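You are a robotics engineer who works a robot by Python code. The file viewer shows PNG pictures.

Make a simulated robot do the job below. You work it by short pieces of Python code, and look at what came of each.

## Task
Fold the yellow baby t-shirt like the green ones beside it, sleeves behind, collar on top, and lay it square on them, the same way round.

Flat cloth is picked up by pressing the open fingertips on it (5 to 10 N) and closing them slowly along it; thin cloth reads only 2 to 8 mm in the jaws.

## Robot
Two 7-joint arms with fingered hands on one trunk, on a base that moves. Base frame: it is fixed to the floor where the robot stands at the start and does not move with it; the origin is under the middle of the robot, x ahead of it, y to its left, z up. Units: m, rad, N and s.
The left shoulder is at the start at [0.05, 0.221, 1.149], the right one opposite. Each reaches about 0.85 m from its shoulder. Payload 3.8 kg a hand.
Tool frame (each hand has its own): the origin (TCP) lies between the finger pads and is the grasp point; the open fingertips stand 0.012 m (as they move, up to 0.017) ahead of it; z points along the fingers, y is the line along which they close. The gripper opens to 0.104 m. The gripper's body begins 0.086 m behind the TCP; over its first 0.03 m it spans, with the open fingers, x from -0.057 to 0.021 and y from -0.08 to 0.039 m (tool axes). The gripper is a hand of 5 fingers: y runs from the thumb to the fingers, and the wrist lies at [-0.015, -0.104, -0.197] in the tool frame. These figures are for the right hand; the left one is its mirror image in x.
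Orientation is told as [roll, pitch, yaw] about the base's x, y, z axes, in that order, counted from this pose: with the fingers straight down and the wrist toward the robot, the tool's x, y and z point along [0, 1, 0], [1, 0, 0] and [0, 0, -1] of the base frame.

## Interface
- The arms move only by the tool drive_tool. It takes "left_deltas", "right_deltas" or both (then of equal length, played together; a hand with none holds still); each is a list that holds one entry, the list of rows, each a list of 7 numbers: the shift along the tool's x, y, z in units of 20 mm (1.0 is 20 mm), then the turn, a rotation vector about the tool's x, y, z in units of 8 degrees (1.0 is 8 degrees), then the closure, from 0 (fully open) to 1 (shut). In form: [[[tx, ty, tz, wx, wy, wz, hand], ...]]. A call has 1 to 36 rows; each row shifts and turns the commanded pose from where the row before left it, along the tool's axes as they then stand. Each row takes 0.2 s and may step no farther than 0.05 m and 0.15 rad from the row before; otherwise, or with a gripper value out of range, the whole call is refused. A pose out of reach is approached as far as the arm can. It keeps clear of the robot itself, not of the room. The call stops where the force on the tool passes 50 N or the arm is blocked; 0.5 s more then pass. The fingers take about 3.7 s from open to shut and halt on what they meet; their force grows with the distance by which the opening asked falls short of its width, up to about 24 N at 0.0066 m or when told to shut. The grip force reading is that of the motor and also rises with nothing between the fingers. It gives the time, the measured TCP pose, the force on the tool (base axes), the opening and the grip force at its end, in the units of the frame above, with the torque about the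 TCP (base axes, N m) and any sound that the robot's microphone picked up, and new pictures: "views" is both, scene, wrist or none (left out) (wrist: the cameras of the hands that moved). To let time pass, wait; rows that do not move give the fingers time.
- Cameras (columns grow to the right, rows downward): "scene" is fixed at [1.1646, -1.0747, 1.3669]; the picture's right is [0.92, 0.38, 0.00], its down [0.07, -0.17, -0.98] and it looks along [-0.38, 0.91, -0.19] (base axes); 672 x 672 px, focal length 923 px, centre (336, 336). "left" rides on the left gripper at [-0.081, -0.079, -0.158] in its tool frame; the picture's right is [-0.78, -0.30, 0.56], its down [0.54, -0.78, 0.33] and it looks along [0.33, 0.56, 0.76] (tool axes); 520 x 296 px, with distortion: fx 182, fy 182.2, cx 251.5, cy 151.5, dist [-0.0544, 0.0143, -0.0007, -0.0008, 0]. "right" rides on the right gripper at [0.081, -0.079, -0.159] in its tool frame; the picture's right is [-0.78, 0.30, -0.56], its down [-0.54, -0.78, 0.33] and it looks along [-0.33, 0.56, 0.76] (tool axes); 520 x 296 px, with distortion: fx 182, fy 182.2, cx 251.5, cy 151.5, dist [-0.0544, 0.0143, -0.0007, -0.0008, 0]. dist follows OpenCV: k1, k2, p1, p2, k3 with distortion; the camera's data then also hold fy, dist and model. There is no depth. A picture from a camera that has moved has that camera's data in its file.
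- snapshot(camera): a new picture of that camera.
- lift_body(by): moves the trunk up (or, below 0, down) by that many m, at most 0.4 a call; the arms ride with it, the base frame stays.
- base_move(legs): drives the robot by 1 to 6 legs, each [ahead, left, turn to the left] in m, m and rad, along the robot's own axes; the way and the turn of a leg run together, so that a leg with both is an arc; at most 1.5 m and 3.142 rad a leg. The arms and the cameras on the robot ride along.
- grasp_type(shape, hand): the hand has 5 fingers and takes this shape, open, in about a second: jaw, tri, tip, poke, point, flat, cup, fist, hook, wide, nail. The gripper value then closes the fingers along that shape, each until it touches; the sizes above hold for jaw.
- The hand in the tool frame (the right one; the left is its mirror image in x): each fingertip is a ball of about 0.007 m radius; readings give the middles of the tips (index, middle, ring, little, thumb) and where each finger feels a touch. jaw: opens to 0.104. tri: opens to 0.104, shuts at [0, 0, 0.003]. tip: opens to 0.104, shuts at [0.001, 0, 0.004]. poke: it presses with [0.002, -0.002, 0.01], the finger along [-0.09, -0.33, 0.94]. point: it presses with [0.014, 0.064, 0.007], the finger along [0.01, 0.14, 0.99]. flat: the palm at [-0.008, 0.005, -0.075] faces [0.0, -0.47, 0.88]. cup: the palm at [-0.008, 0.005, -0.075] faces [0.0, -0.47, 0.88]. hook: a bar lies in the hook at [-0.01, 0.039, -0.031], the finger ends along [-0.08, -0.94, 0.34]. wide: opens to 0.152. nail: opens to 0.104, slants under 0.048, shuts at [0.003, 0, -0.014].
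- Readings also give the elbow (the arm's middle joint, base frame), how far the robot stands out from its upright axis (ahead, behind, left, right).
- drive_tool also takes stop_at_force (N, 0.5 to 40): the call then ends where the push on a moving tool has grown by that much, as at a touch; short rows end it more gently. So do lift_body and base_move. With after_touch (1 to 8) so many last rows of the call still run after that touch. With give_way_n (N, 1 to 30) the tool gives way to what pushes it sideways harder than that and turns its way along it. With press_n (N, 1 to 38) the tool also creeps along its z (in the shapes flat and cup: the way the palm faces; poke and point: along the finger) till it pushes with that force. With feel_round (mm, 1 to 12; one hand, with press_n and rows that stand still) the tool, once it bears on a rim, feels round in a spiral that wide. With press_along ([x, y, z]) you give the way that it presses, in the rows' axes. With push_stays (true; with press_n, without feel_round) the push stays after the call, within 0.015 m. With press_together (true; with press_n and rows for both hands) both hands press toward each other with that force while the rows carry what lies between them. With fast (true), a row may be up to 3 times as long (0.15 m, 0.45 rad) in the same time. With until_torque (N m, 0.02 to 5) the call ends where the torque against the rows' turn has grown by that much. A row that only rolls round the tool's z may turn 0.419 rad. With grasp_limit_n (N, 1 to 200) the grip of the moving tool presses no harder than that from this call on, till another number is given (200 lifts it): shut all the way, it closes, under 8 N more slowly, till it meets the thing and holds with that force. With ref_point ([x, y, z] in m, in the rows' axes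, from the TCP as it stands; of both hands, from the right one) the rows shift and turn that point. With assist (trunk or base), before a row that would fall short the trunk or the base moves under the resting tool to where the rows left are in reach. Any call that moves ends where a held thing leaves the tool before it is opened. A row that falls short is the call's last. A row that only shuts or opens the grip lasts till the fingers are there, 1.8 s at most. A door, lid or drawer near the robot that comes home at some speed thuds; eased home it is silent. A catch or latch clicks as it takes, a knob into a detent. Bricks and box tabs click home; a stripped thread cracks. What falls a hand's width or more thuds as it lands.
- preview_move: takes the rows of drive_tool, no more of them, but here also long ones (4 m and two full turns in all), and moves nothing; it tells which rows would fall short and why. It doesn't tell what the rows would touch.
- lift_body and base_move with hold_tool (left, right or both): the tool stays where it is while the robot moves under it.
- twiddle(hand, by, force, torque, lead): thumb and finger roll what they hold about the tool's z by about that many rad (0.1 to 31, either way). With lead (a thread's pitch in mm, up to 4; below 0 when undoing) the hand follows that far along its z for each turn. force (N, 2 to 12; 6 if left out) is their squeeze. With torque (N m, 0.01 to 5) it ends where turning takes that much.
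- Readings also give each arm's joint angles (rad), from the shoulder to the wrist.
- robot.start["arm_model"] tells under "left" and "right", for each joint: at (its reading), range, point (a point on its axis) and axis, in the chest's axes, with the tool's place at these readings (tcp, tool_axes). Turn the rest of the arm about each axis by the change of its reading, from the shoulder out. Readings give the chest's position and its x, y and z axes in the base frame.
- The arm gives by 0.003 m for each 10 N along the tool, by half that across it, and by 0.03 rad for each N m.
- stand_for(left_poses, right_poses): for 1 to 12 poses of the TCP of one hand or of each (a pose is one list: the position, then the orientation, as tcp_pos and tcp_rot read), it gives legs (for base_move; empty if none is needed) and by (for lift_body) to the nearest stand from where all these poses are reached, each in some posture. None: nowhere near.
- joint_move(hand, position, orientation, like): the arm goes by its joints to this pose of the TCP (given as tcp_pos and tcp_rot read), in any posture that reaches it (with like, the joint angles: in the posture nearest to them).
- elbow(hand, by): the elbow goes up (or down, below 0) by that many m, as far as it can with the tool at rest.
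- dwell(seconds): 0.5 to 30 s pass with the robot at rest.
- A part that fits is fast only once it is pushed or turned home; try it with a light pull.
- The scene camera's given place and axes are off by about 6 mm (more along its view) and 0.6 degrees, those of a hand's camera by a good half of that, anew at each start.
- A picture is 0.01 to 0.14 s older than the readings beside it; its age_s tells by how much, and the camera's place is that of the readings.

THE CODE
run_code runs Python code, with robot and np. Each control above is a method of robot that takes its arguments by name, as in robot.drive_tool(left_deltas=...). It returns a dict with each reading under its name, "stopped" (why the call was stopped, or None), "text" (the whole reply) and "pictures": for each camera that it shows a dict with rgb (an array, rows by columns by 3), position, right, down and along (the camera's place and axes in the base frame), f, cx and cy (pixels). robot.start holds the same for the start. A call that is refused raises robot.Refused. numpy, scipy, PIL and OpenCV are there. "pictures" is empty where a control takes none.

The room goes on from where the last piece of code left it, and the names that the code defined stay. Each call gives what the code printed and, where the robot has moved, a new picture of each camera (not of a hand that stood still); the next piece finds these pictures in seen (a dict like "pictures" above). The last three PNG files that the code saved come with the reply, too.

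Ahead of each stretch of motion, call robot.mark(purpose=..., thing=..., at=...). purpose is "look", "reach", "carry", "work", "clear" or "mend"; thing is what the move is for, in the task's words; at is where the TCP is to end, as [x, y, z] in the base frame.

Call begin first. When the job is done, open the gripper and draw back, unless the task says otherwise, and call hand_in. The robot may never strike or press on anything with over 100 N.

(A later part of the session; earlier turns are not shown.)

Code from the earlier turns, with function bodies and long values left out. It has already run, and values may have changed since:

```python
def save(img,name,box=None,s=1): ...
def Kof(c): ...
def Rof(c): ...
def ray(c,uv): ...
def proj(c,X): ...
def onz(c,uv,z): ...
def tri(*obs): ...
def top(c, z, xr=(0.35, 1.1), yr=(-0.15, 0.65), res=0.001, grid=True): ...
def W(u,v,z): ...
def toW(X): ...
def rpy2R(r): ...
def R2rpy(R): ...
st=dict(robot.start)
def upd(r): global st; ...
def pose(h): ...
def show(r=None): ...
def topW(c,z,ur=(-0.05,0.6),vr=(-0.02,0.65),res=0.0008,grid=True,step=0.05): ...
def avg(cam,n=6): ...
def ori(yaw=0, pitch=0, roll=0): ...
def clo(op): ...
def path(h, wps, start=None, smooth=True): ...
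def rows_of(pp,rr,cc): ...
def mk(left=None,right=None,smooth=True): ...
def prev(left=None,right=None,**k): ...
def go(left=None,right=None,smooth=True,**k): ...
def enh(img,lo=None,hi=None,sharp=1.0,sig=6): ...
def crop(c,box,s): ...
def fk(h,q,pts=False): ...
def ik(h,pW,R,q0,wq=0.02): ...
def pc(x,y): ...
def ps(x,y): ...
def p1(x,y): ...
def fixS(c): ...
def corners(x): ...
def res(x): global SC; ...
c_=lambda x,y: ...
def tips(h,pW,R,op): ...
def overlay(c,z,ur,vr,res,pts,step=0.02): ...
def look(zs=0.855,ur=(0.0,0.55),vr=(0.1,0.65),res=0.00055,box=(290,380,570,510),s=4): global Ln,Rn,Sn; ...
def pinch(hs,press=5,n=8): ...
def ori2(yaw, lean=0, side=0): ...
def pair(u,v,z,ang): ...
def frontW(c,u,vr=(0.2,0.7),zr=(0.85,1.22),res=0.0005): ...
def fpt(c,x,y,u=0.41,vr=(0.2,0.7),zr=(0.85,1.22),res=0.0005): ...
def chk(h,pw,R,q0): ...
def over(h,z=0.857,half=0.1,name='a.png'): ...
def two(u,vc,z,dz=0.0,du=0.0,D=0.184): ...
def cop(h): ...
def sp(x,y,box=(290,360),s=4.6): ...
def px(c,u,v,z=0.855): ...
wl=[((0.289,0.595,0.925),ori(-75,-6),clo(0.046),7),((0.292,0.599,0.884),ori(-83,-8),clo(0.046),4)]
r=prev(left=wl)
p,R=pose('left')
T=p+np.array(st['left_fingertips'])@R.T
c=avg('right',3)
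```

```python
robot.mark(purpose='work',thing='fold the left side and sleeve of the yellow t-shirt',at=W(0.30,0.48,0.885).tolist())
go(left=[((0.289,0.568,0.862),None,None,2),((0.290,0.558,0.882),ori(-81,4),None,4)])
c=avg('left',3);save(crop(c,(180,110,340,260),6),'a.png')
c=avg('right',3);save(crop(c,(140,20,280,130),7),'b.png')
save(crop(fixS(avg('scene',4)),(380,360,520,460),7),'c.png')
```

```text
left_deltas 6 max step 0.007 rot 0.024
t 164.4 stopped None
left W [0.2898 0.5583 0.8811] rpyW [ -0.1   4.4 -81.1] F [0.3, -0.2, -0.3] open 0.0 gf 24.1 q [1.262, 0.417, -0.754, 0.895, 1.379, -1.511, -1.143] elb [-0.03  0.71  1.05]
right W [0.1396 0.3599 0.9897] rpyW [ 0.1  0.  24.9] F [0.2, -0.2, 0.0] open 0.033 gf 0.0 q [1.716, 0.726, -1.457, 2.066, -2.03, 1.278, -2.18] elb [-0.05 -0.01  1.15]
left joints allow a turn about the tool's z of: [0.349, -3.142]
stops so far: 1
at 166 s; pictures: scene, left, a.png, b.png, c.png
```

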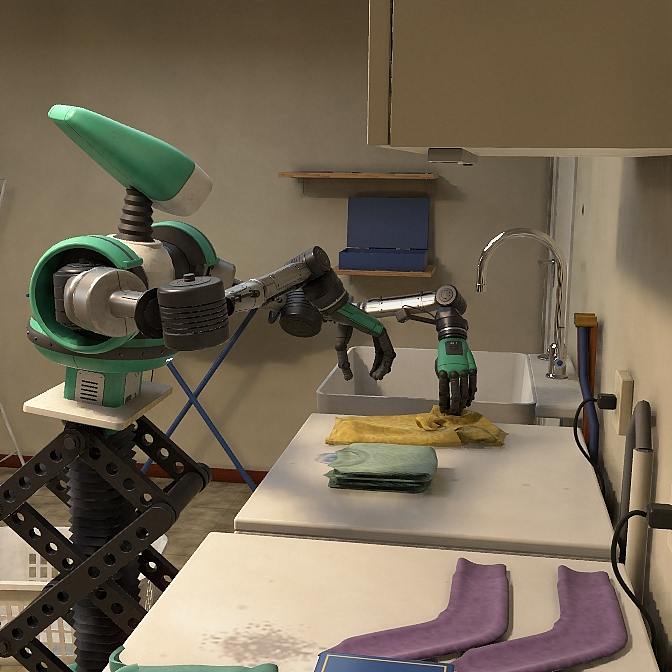

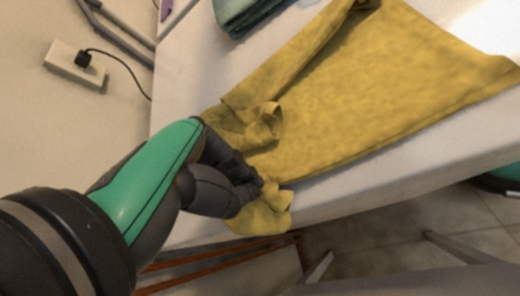

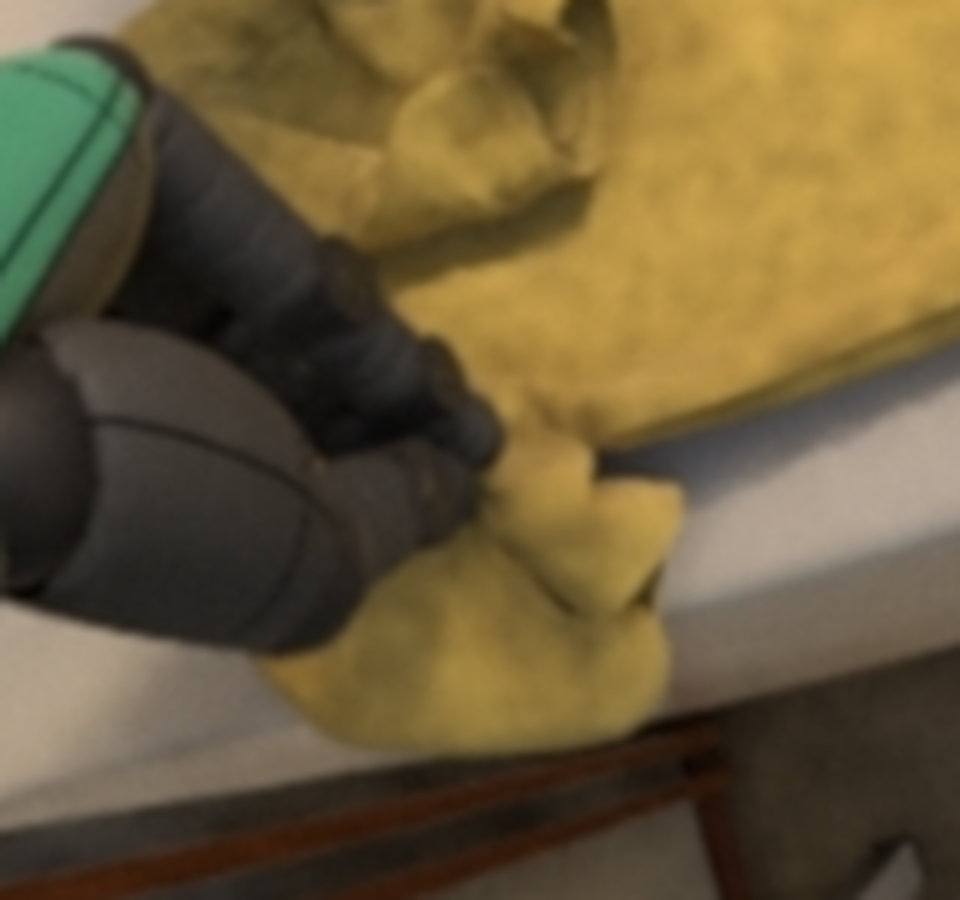

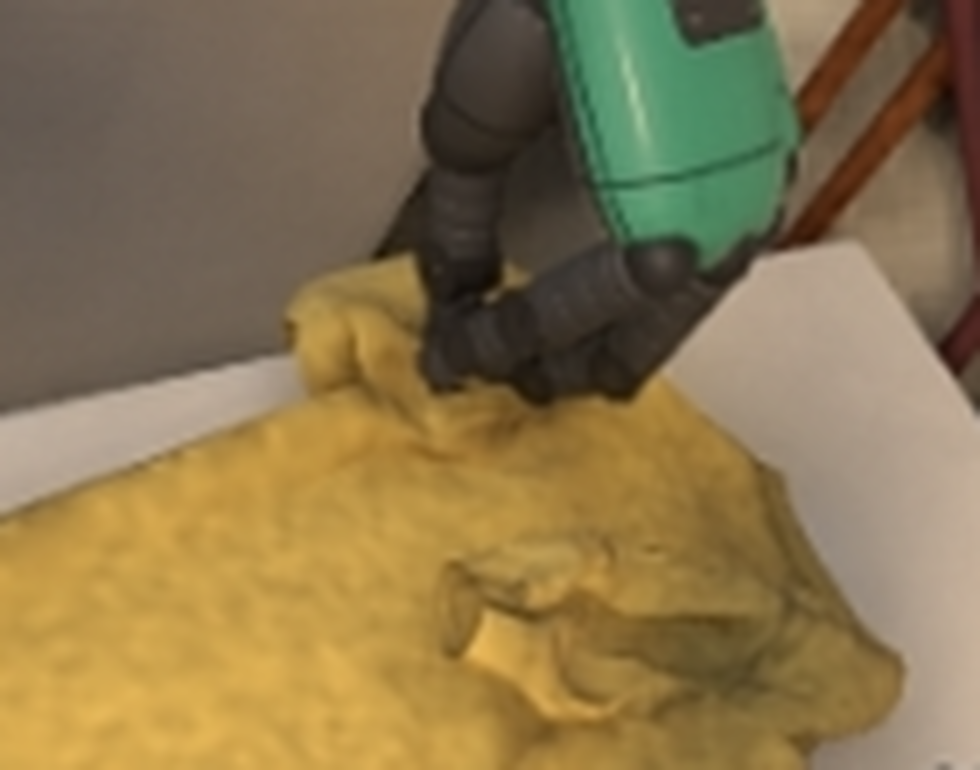

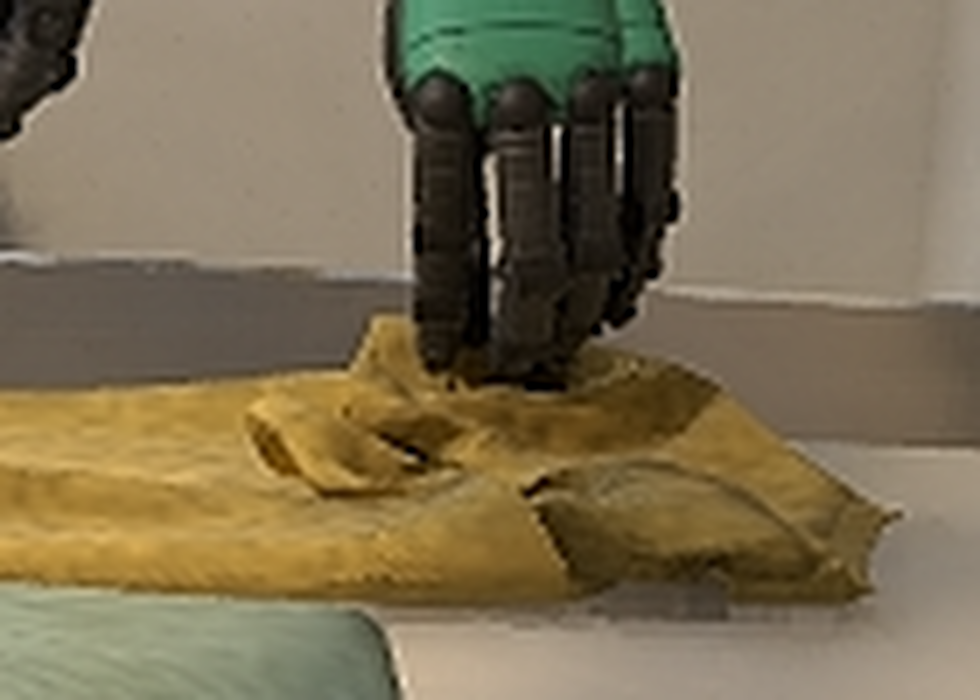

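```python
wl=[((0.292,0.535,0.897),ori(-79,10),None,4),((0.296,0.508,0.897),ori(-77,16),None,6)]
wr=[((0.10,0.45,0.965),ori(50),None,5),((0.085,0.535,0.925),ori(70),None,5)]
r=prev(left=wl,right=wr)
if 'every row is in reach' in r['text']:
    go(left=wl,right=wr)
    look(ur=(0,0.44),vr=(0.22,0.66),res=0.00042,box=(290,370,530,490),s=4.6)
```

```text
left_deltas 10 max step 0.008 rot 0.026
right_deltas 10 max step 0.021 rot 0.088
every row is in reach
left fingertips at the last pose, as now bent (base frame): [[0.717, 0.638, 0.893], [0.735, 0.644, 0.891], [0.748, 0.651, 0.896], [0.764, 0.653, 0.907], [0.722, 0.646, 0.896]]
right fingertips at the last pose, as now bent (base frame): [[0.508, 0.643, 0.921], [0.525, 0.64, 0.921], [0.542, 0.639, 0.925], [0.557, 0.639, 0.937], [0.508, 0.593, 0.922]]
left_deltas 10 max step 0.008 rot 0.026
right_deltas 10 max step 0.021 rot 0.088
t 168.1 stopped None
left W [0.2966 0.5081 0.8965] rpyW [ -0.3  15.7 -77.5] F [0.3, 0.4, -0.1] open 0.0 gf 23.6 q [1.382, 0.253, -0.876, 0.808, 1.22, -1.539, -0.946] elb [-0.01  0.66  1.07]
right W [0.0848 0.5347 0.9248] rpyW [-0.1  0.1 70. ] F [0.3, -0.1, 0.5] open 0.033 gf 0.0 q [1.6, 0.286, -1.536, 1.751, -1.85, 0.97, -2.85] elb [-0.    0.11  1.12]
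left joints allow a turn about the tool's z of: [0.175, -1.571]
right joints allow a turn about the tool's z of: [1.745, 0.0]
stops so far: 1
at 168 s; pictures: scene, right, left, a.png, b.png, c.png
```

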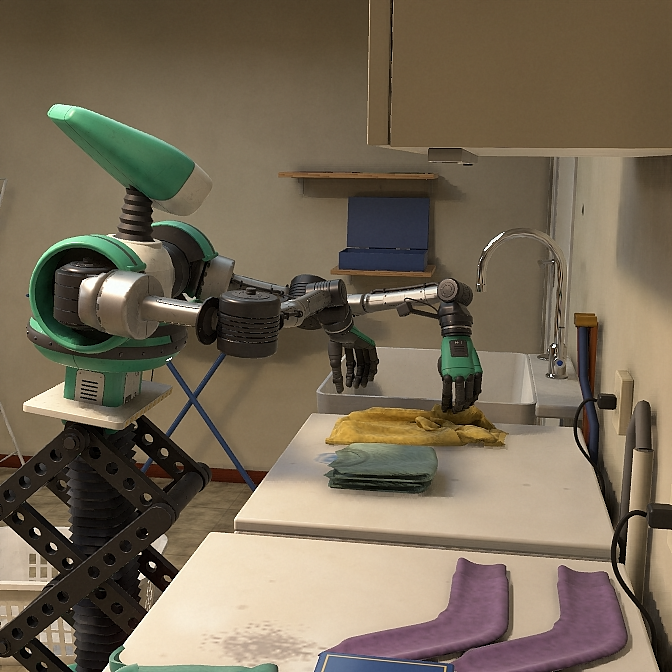

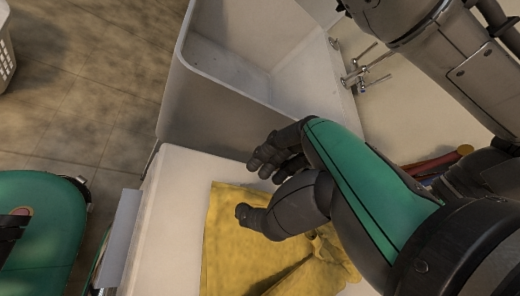

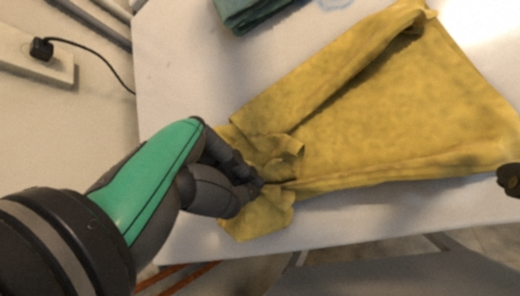

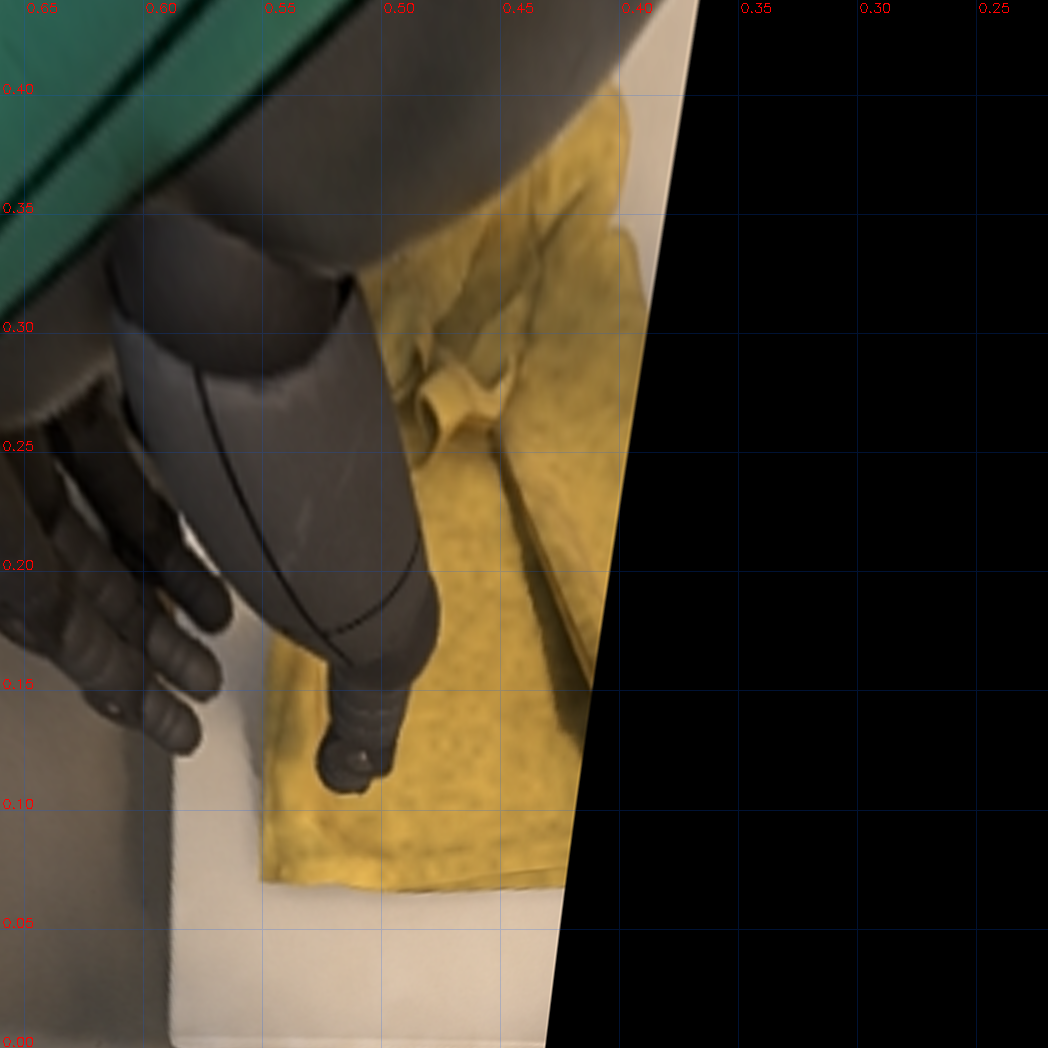

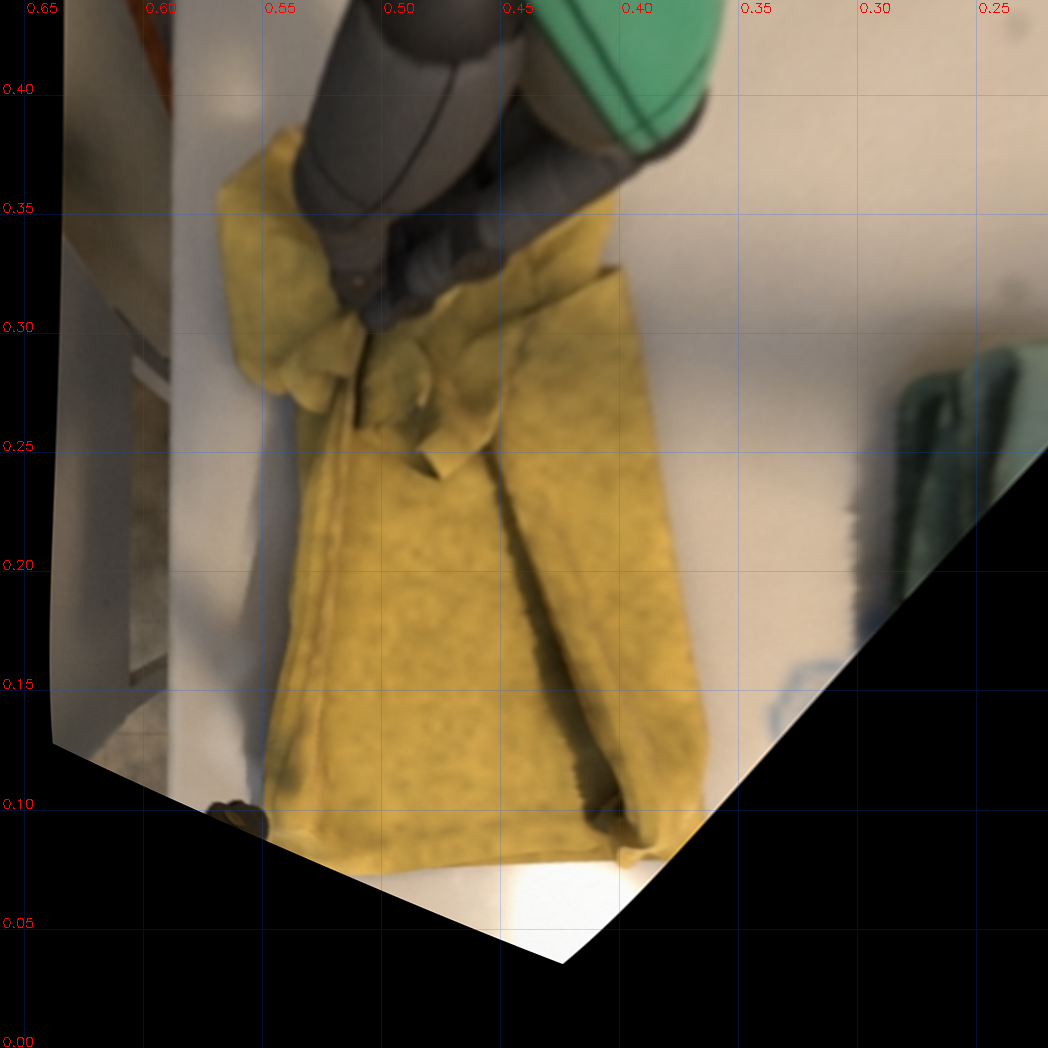

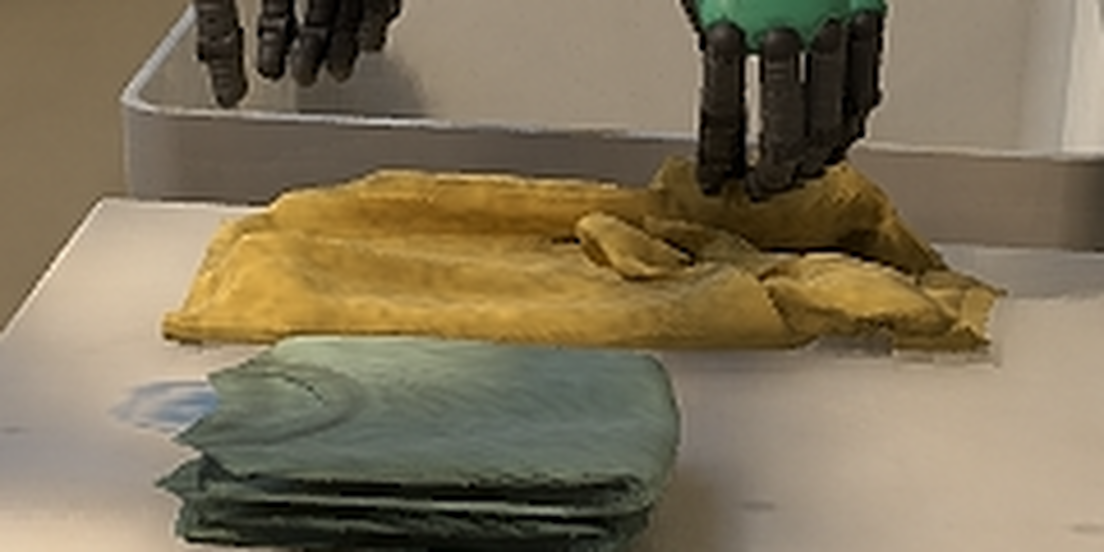

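```python
Ln=avg('left',6);Rn=avg('right',4);Sn=fixS(avg('scene',8))
save(enh(crop(Ln,(200,100,520,260),4.5)) if False else crop(Ln,(200,100,520,260),4.5),'a.png')
save(crop(Rn,(180,150,320,296),7),'b.png')
save(frontW(Sn,0.54,(0.0,0.44),(0.83,0.93),0.0003) if False else crop(Sn,(320,385,460,450),10),'c.png')
print(toW(Ln['position']),toW(Rn['position']))
```

```text
[0.21023247 0.52073286 1.0703    ] [-0.01843885  0.48835029  1.0825    ]
at 168 s; pictures: a.png, b.png, c.png
```

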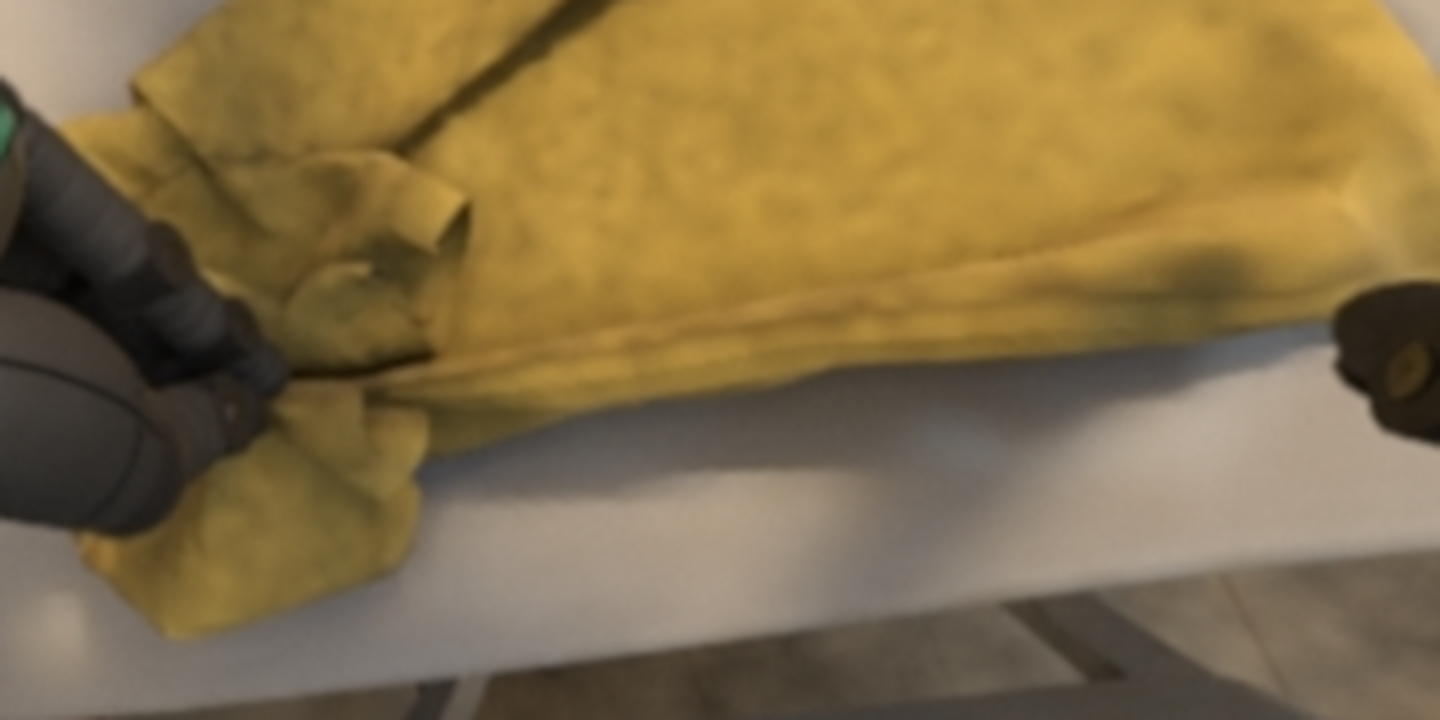

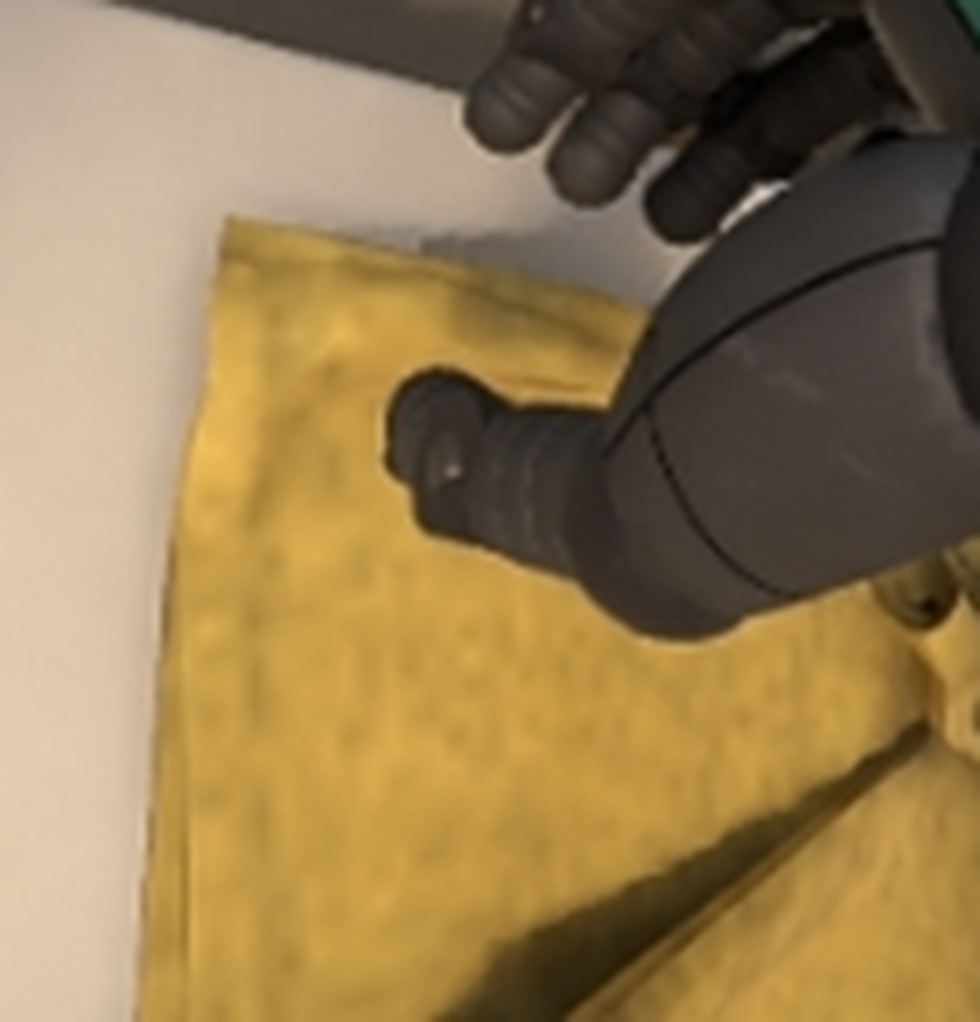

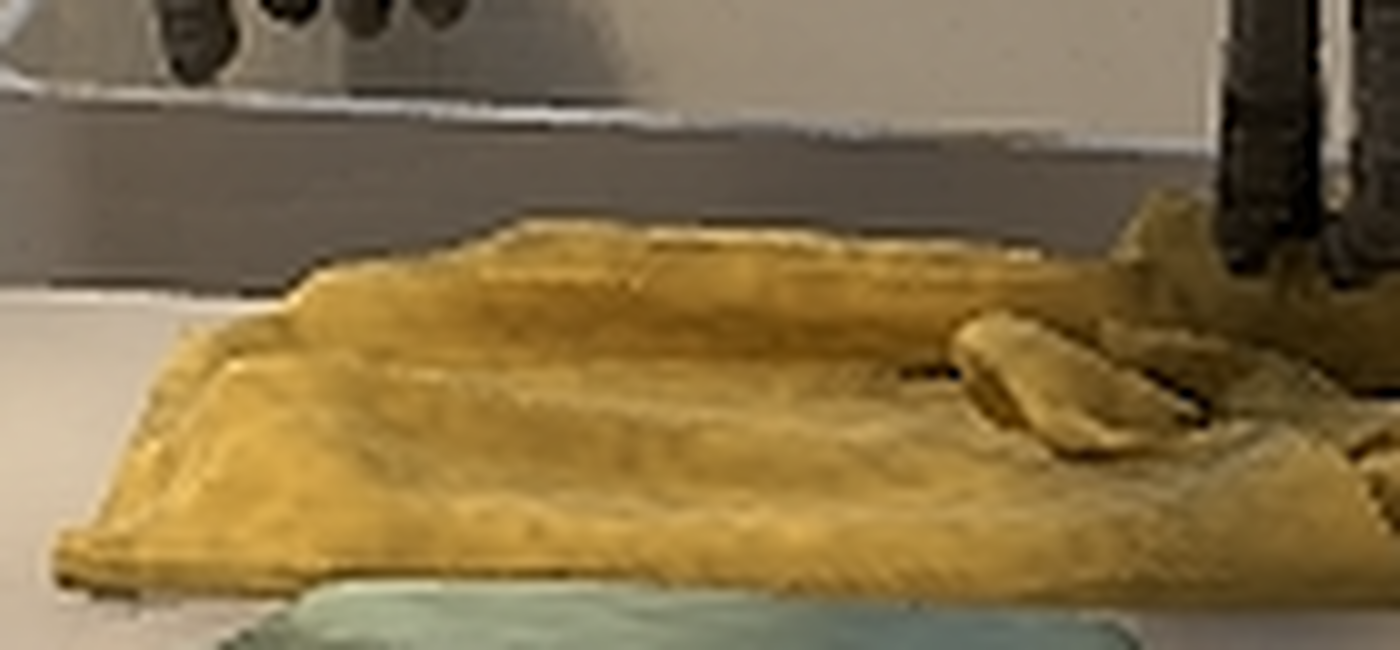

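```python
def onv(c,uv,v):
    o,d=ray(c,uv); a=toW(o); b=toW(o+d)-a
    return (a+b*(v-a[1])/b[1]).round(3)
for q,v in (((185,335),.54),((310,275),.535),((440,255),.535),((530,225),.53),((1000,252),.52),((330,360),.515),((700,360),.515),((195,80),.505)):
    print(q,onv(Sn,(320+q[0]/10,385+q[1]/10),v))
p,R=pose('right');T=p+np.array(st['right_fingertips'])@R.T;print(toW(T).round(3))
save(np.hstack([topW(Rn,0.868,(0.03,0.2),(0.46,0.6),0.0002,step=0.02),topW(Ln,0.868,(0.03,0.2),(0.46,0.6),0.0002,step=0.02)]),'a.png')
for y in (70,75,78):
    print(y,chk('right',(0.105,0.535,0.864),ori(y),np.array(st['right_joint angles'])))
```

```text
(185, 335) [0.072 0.54  0.85 ]
(310, 275) [0.098 0.535 0.866]
(440, 255) [0.125 0.535 0.871]
(530, 225) [0.143 0.53  0.88 ]
(1000, 252) [0.238 0.52  0.882]
(330, 360) [0.105 0.515 0.854]
(700, 360) [0.18  0.515 0.858]
(195, 80) [0.079 0.505 0.913]
[[0.087 0.559 0.921]
 [0.104 0.554 0.92 ]
 [0.12  0.548 0.925]
 [0.134 0.544 0.937]
 [0.076 0.511 0.922]]
70 ok [ 1.51  0.26 -1.6   1.64 -1.9   0.87 -2.93]
75 NO [ 1.82  0.2  -1.94  1.62 -1.58  0.58 -2.98]
78 NO [ 1.86  0.19 -1.99  1.64 -1.58  0.53 -2.98]
at 168 s; pictures: a.png
```

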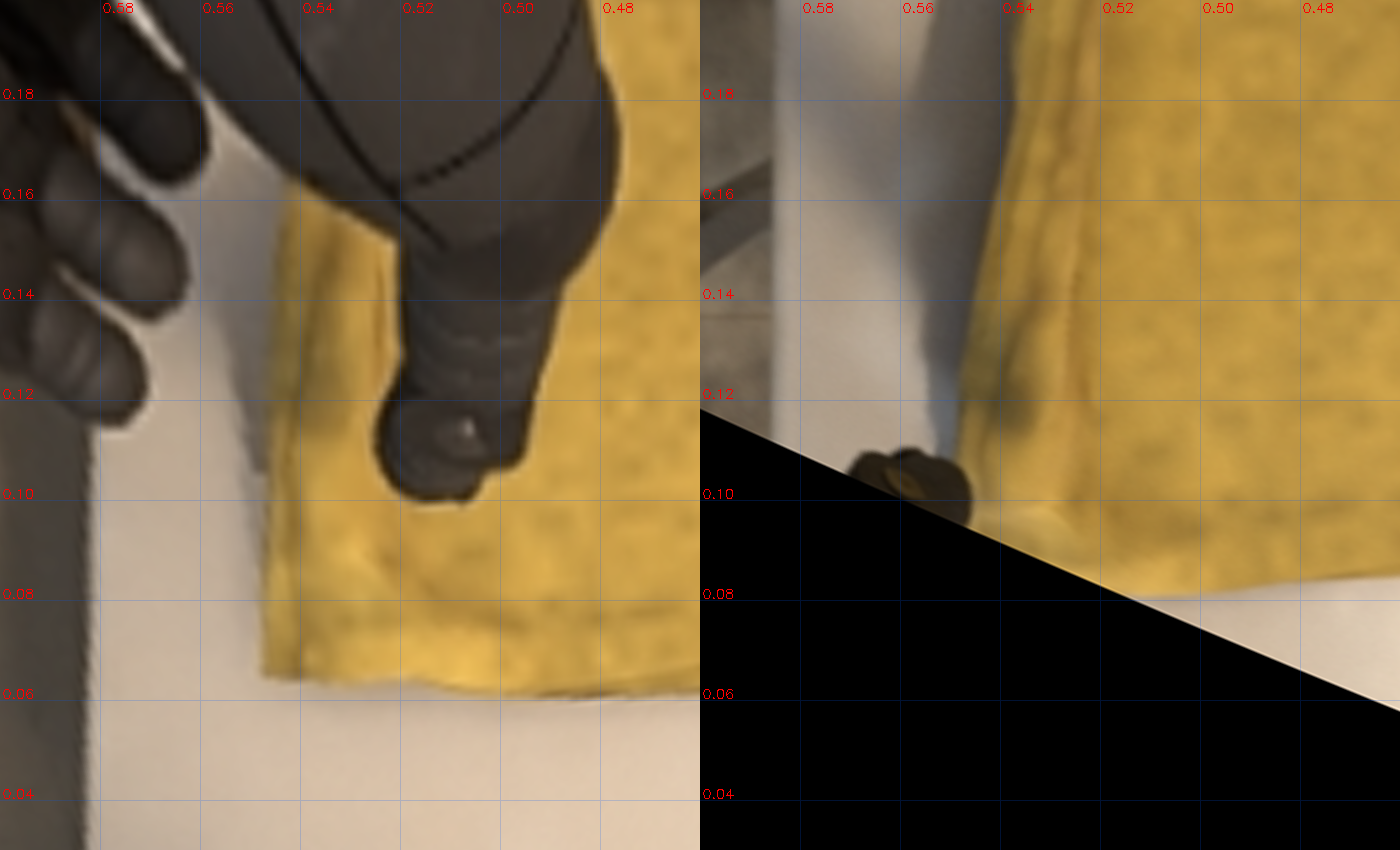

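```python
robot.mark(purpose='reach',thing='left side edge of the yellow t-shirt near the hem',at=W(0.106,0.542,0.86).tolist())
wr=[((0.104,0.542,0.89),ori(69),clo(0.046),4),((0.106,0.542,0.8605),ori(69,2),clo(0.046),5)]
r=prev(right=wr)
if 'every row is in reach' in r['text']:
    go(right=wr)
    p,R=pose('right');T=p+np.array(st['right_fingertips'])@R.T;print(toW(T).round(3))
    save(crop(avg('right',3),(190,130,330,280),6.5),'a.png')
    save(crop(avg('left',4),(320,100,520,240),5.5),'b.png')
    save(crop(fixS(avg('scene',5)),(320,385,460,450),9),'c.png')
```

```text
right_deltas 9 max step 0.012 rot 0.007
every row is in reach
right fingertips at the last pose, as now bent (base frame): [[0.527, 0.654, 0.856], [0.544, 0.652, 0.856], [0.561, 0.651, 0.86], [0.576, 0.65, 0.872], [0.527, 0.605, 0.859]]
right_deltas 9 max step 0.012 rot 0.007
t 170.4 stopped None
left W [0.2961 0.5078 0.8961] rpyW [ -0.3  15.7 -77.5] F [0.2, 0.0, -0.3] open 0.0 gf 24.1 q [1.381, 0.255, -0.876, 0.813, 1.22, -1.539, -0.944] elb [-0.01  0.66  1.07]
right W [0.1066 0.5421 0.8604] rpyW [-0.2  1.8 69.2] F [0.1, -0.1, 0.4] open 0.0454 gf 0.0 q [1.513, 0.216, -1.609, 1.592, -1.899, 0.894, -2.913] elb [-0.    0.13  1.09]
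right joints allow a turn about the tool's z of: [1.396, 0.0]
stops so far: 1
[[0.112 0.573 0.856]
 [0.128 0.566 0.855]
 [0.144 0.562 0.859]
 [0.159 0.557 0.872]
 [0.096 0.512 0.858]]
at 171 s; pictures: scene, right, a.png, b.png, c.png
```

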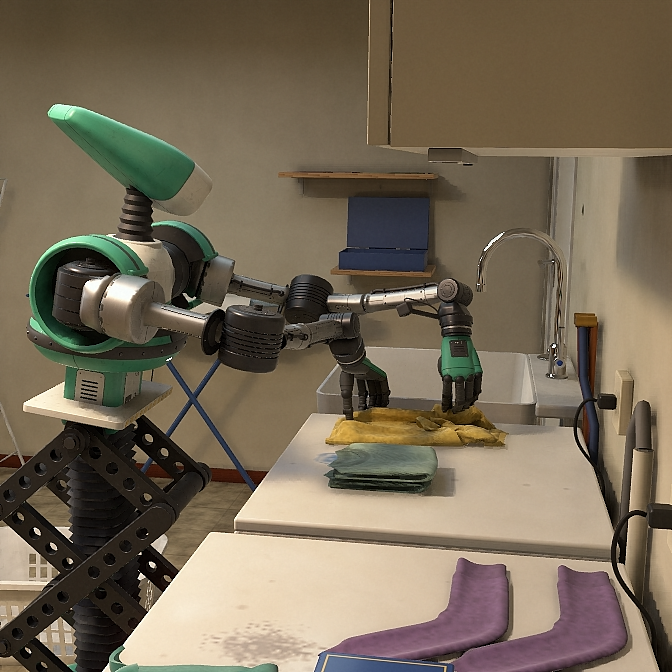

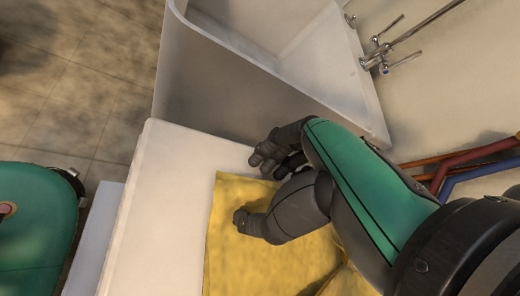

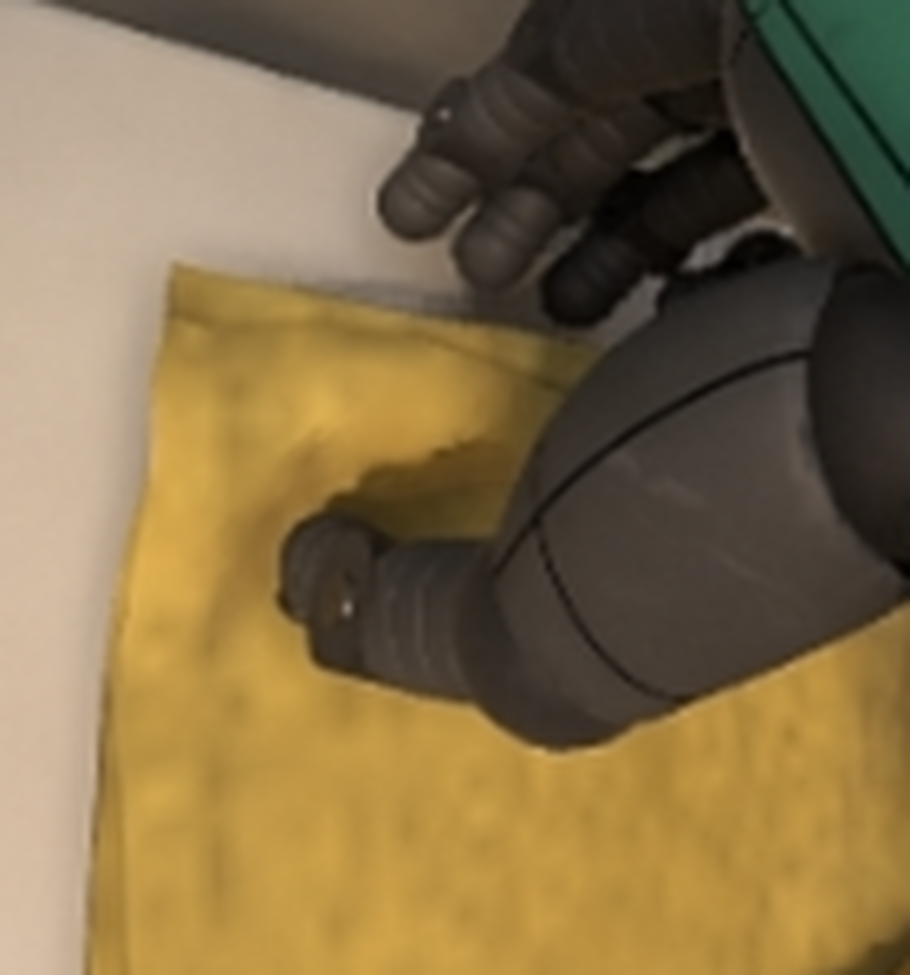

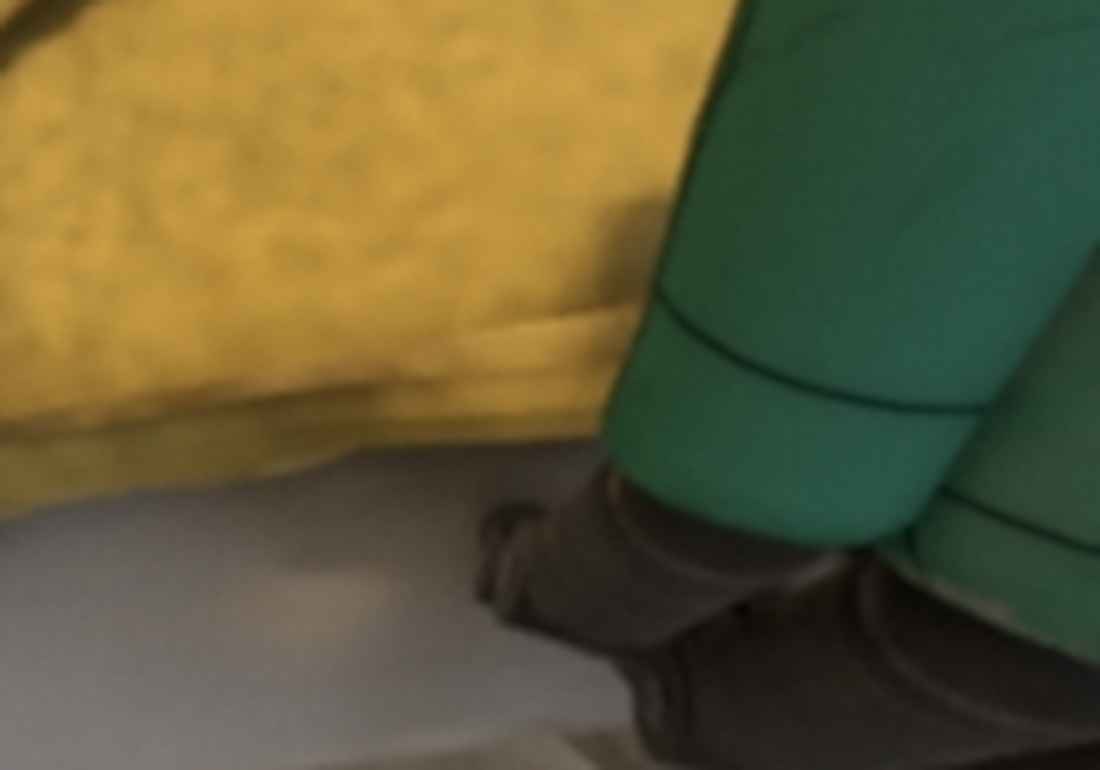

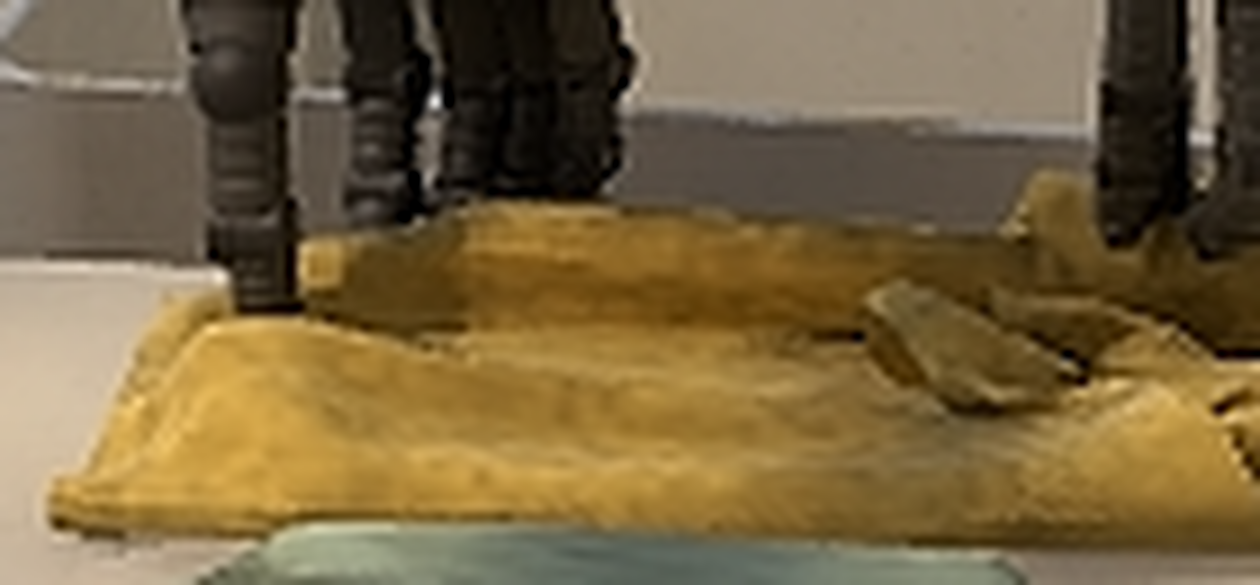

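```python
go(right=[((0.099,0.521,0.8595),ori(69,1),1.0,9),(None,None,1.0,2)],smooth=False)
p,R=pose('right');T=p+np.array(st['right_fingertips'])@R.T;print(toW(T).round(3))
save(crop(avg('right',3),(190,130,330,280),6.5),'a.png')
save(crop(avg('left',4),(320,100,520,240),5.5),'b.png')
save(crop(fixS(avg('scene',5)),(320,385,460,450),9),'c.png')
```

```text
right_deltas 11 max step 0.002 rot 0.002
t 173.4 stopped None
left W [0.2957 0.5072 0.8967] rpyW [ -0.3  15.7 -77.5] F [0.0, 0.0, -0.1] open 0.0 gf 24.0 q [1.381, 0.255, -0.876, 0.813, 1.22, -1.539, -0.944] elb [-0.01  0.66  1.07]
right W [0.0987 0.5207 0.8604] rpyW [ 0.1  1.1 68.9] F [0.0, -0.1, 2.5] open 0.0 gf 24.4 q [1.51, 0.3, -1.611, 1.688, -1.918, 0.881, -2.89] elb [-0.01  0.1   1.09]
left_mean force: [0.06, 0.05, -0.01]
right_mean force: [0.3, -0.05, 2.22]
right joints allow a turn about the tool's z of: [1.571, 0.0]
stops so far: 1
[[0.095 0.526 0.855]
 [0.11  0.52  0.855]
 [0.125 0.511 0.858]
 [0.14  0.507 0.872]
 [0.096 0.511 0.857]]
at 174 s; pictures: scene, right, a.png, b.png, c.png
```

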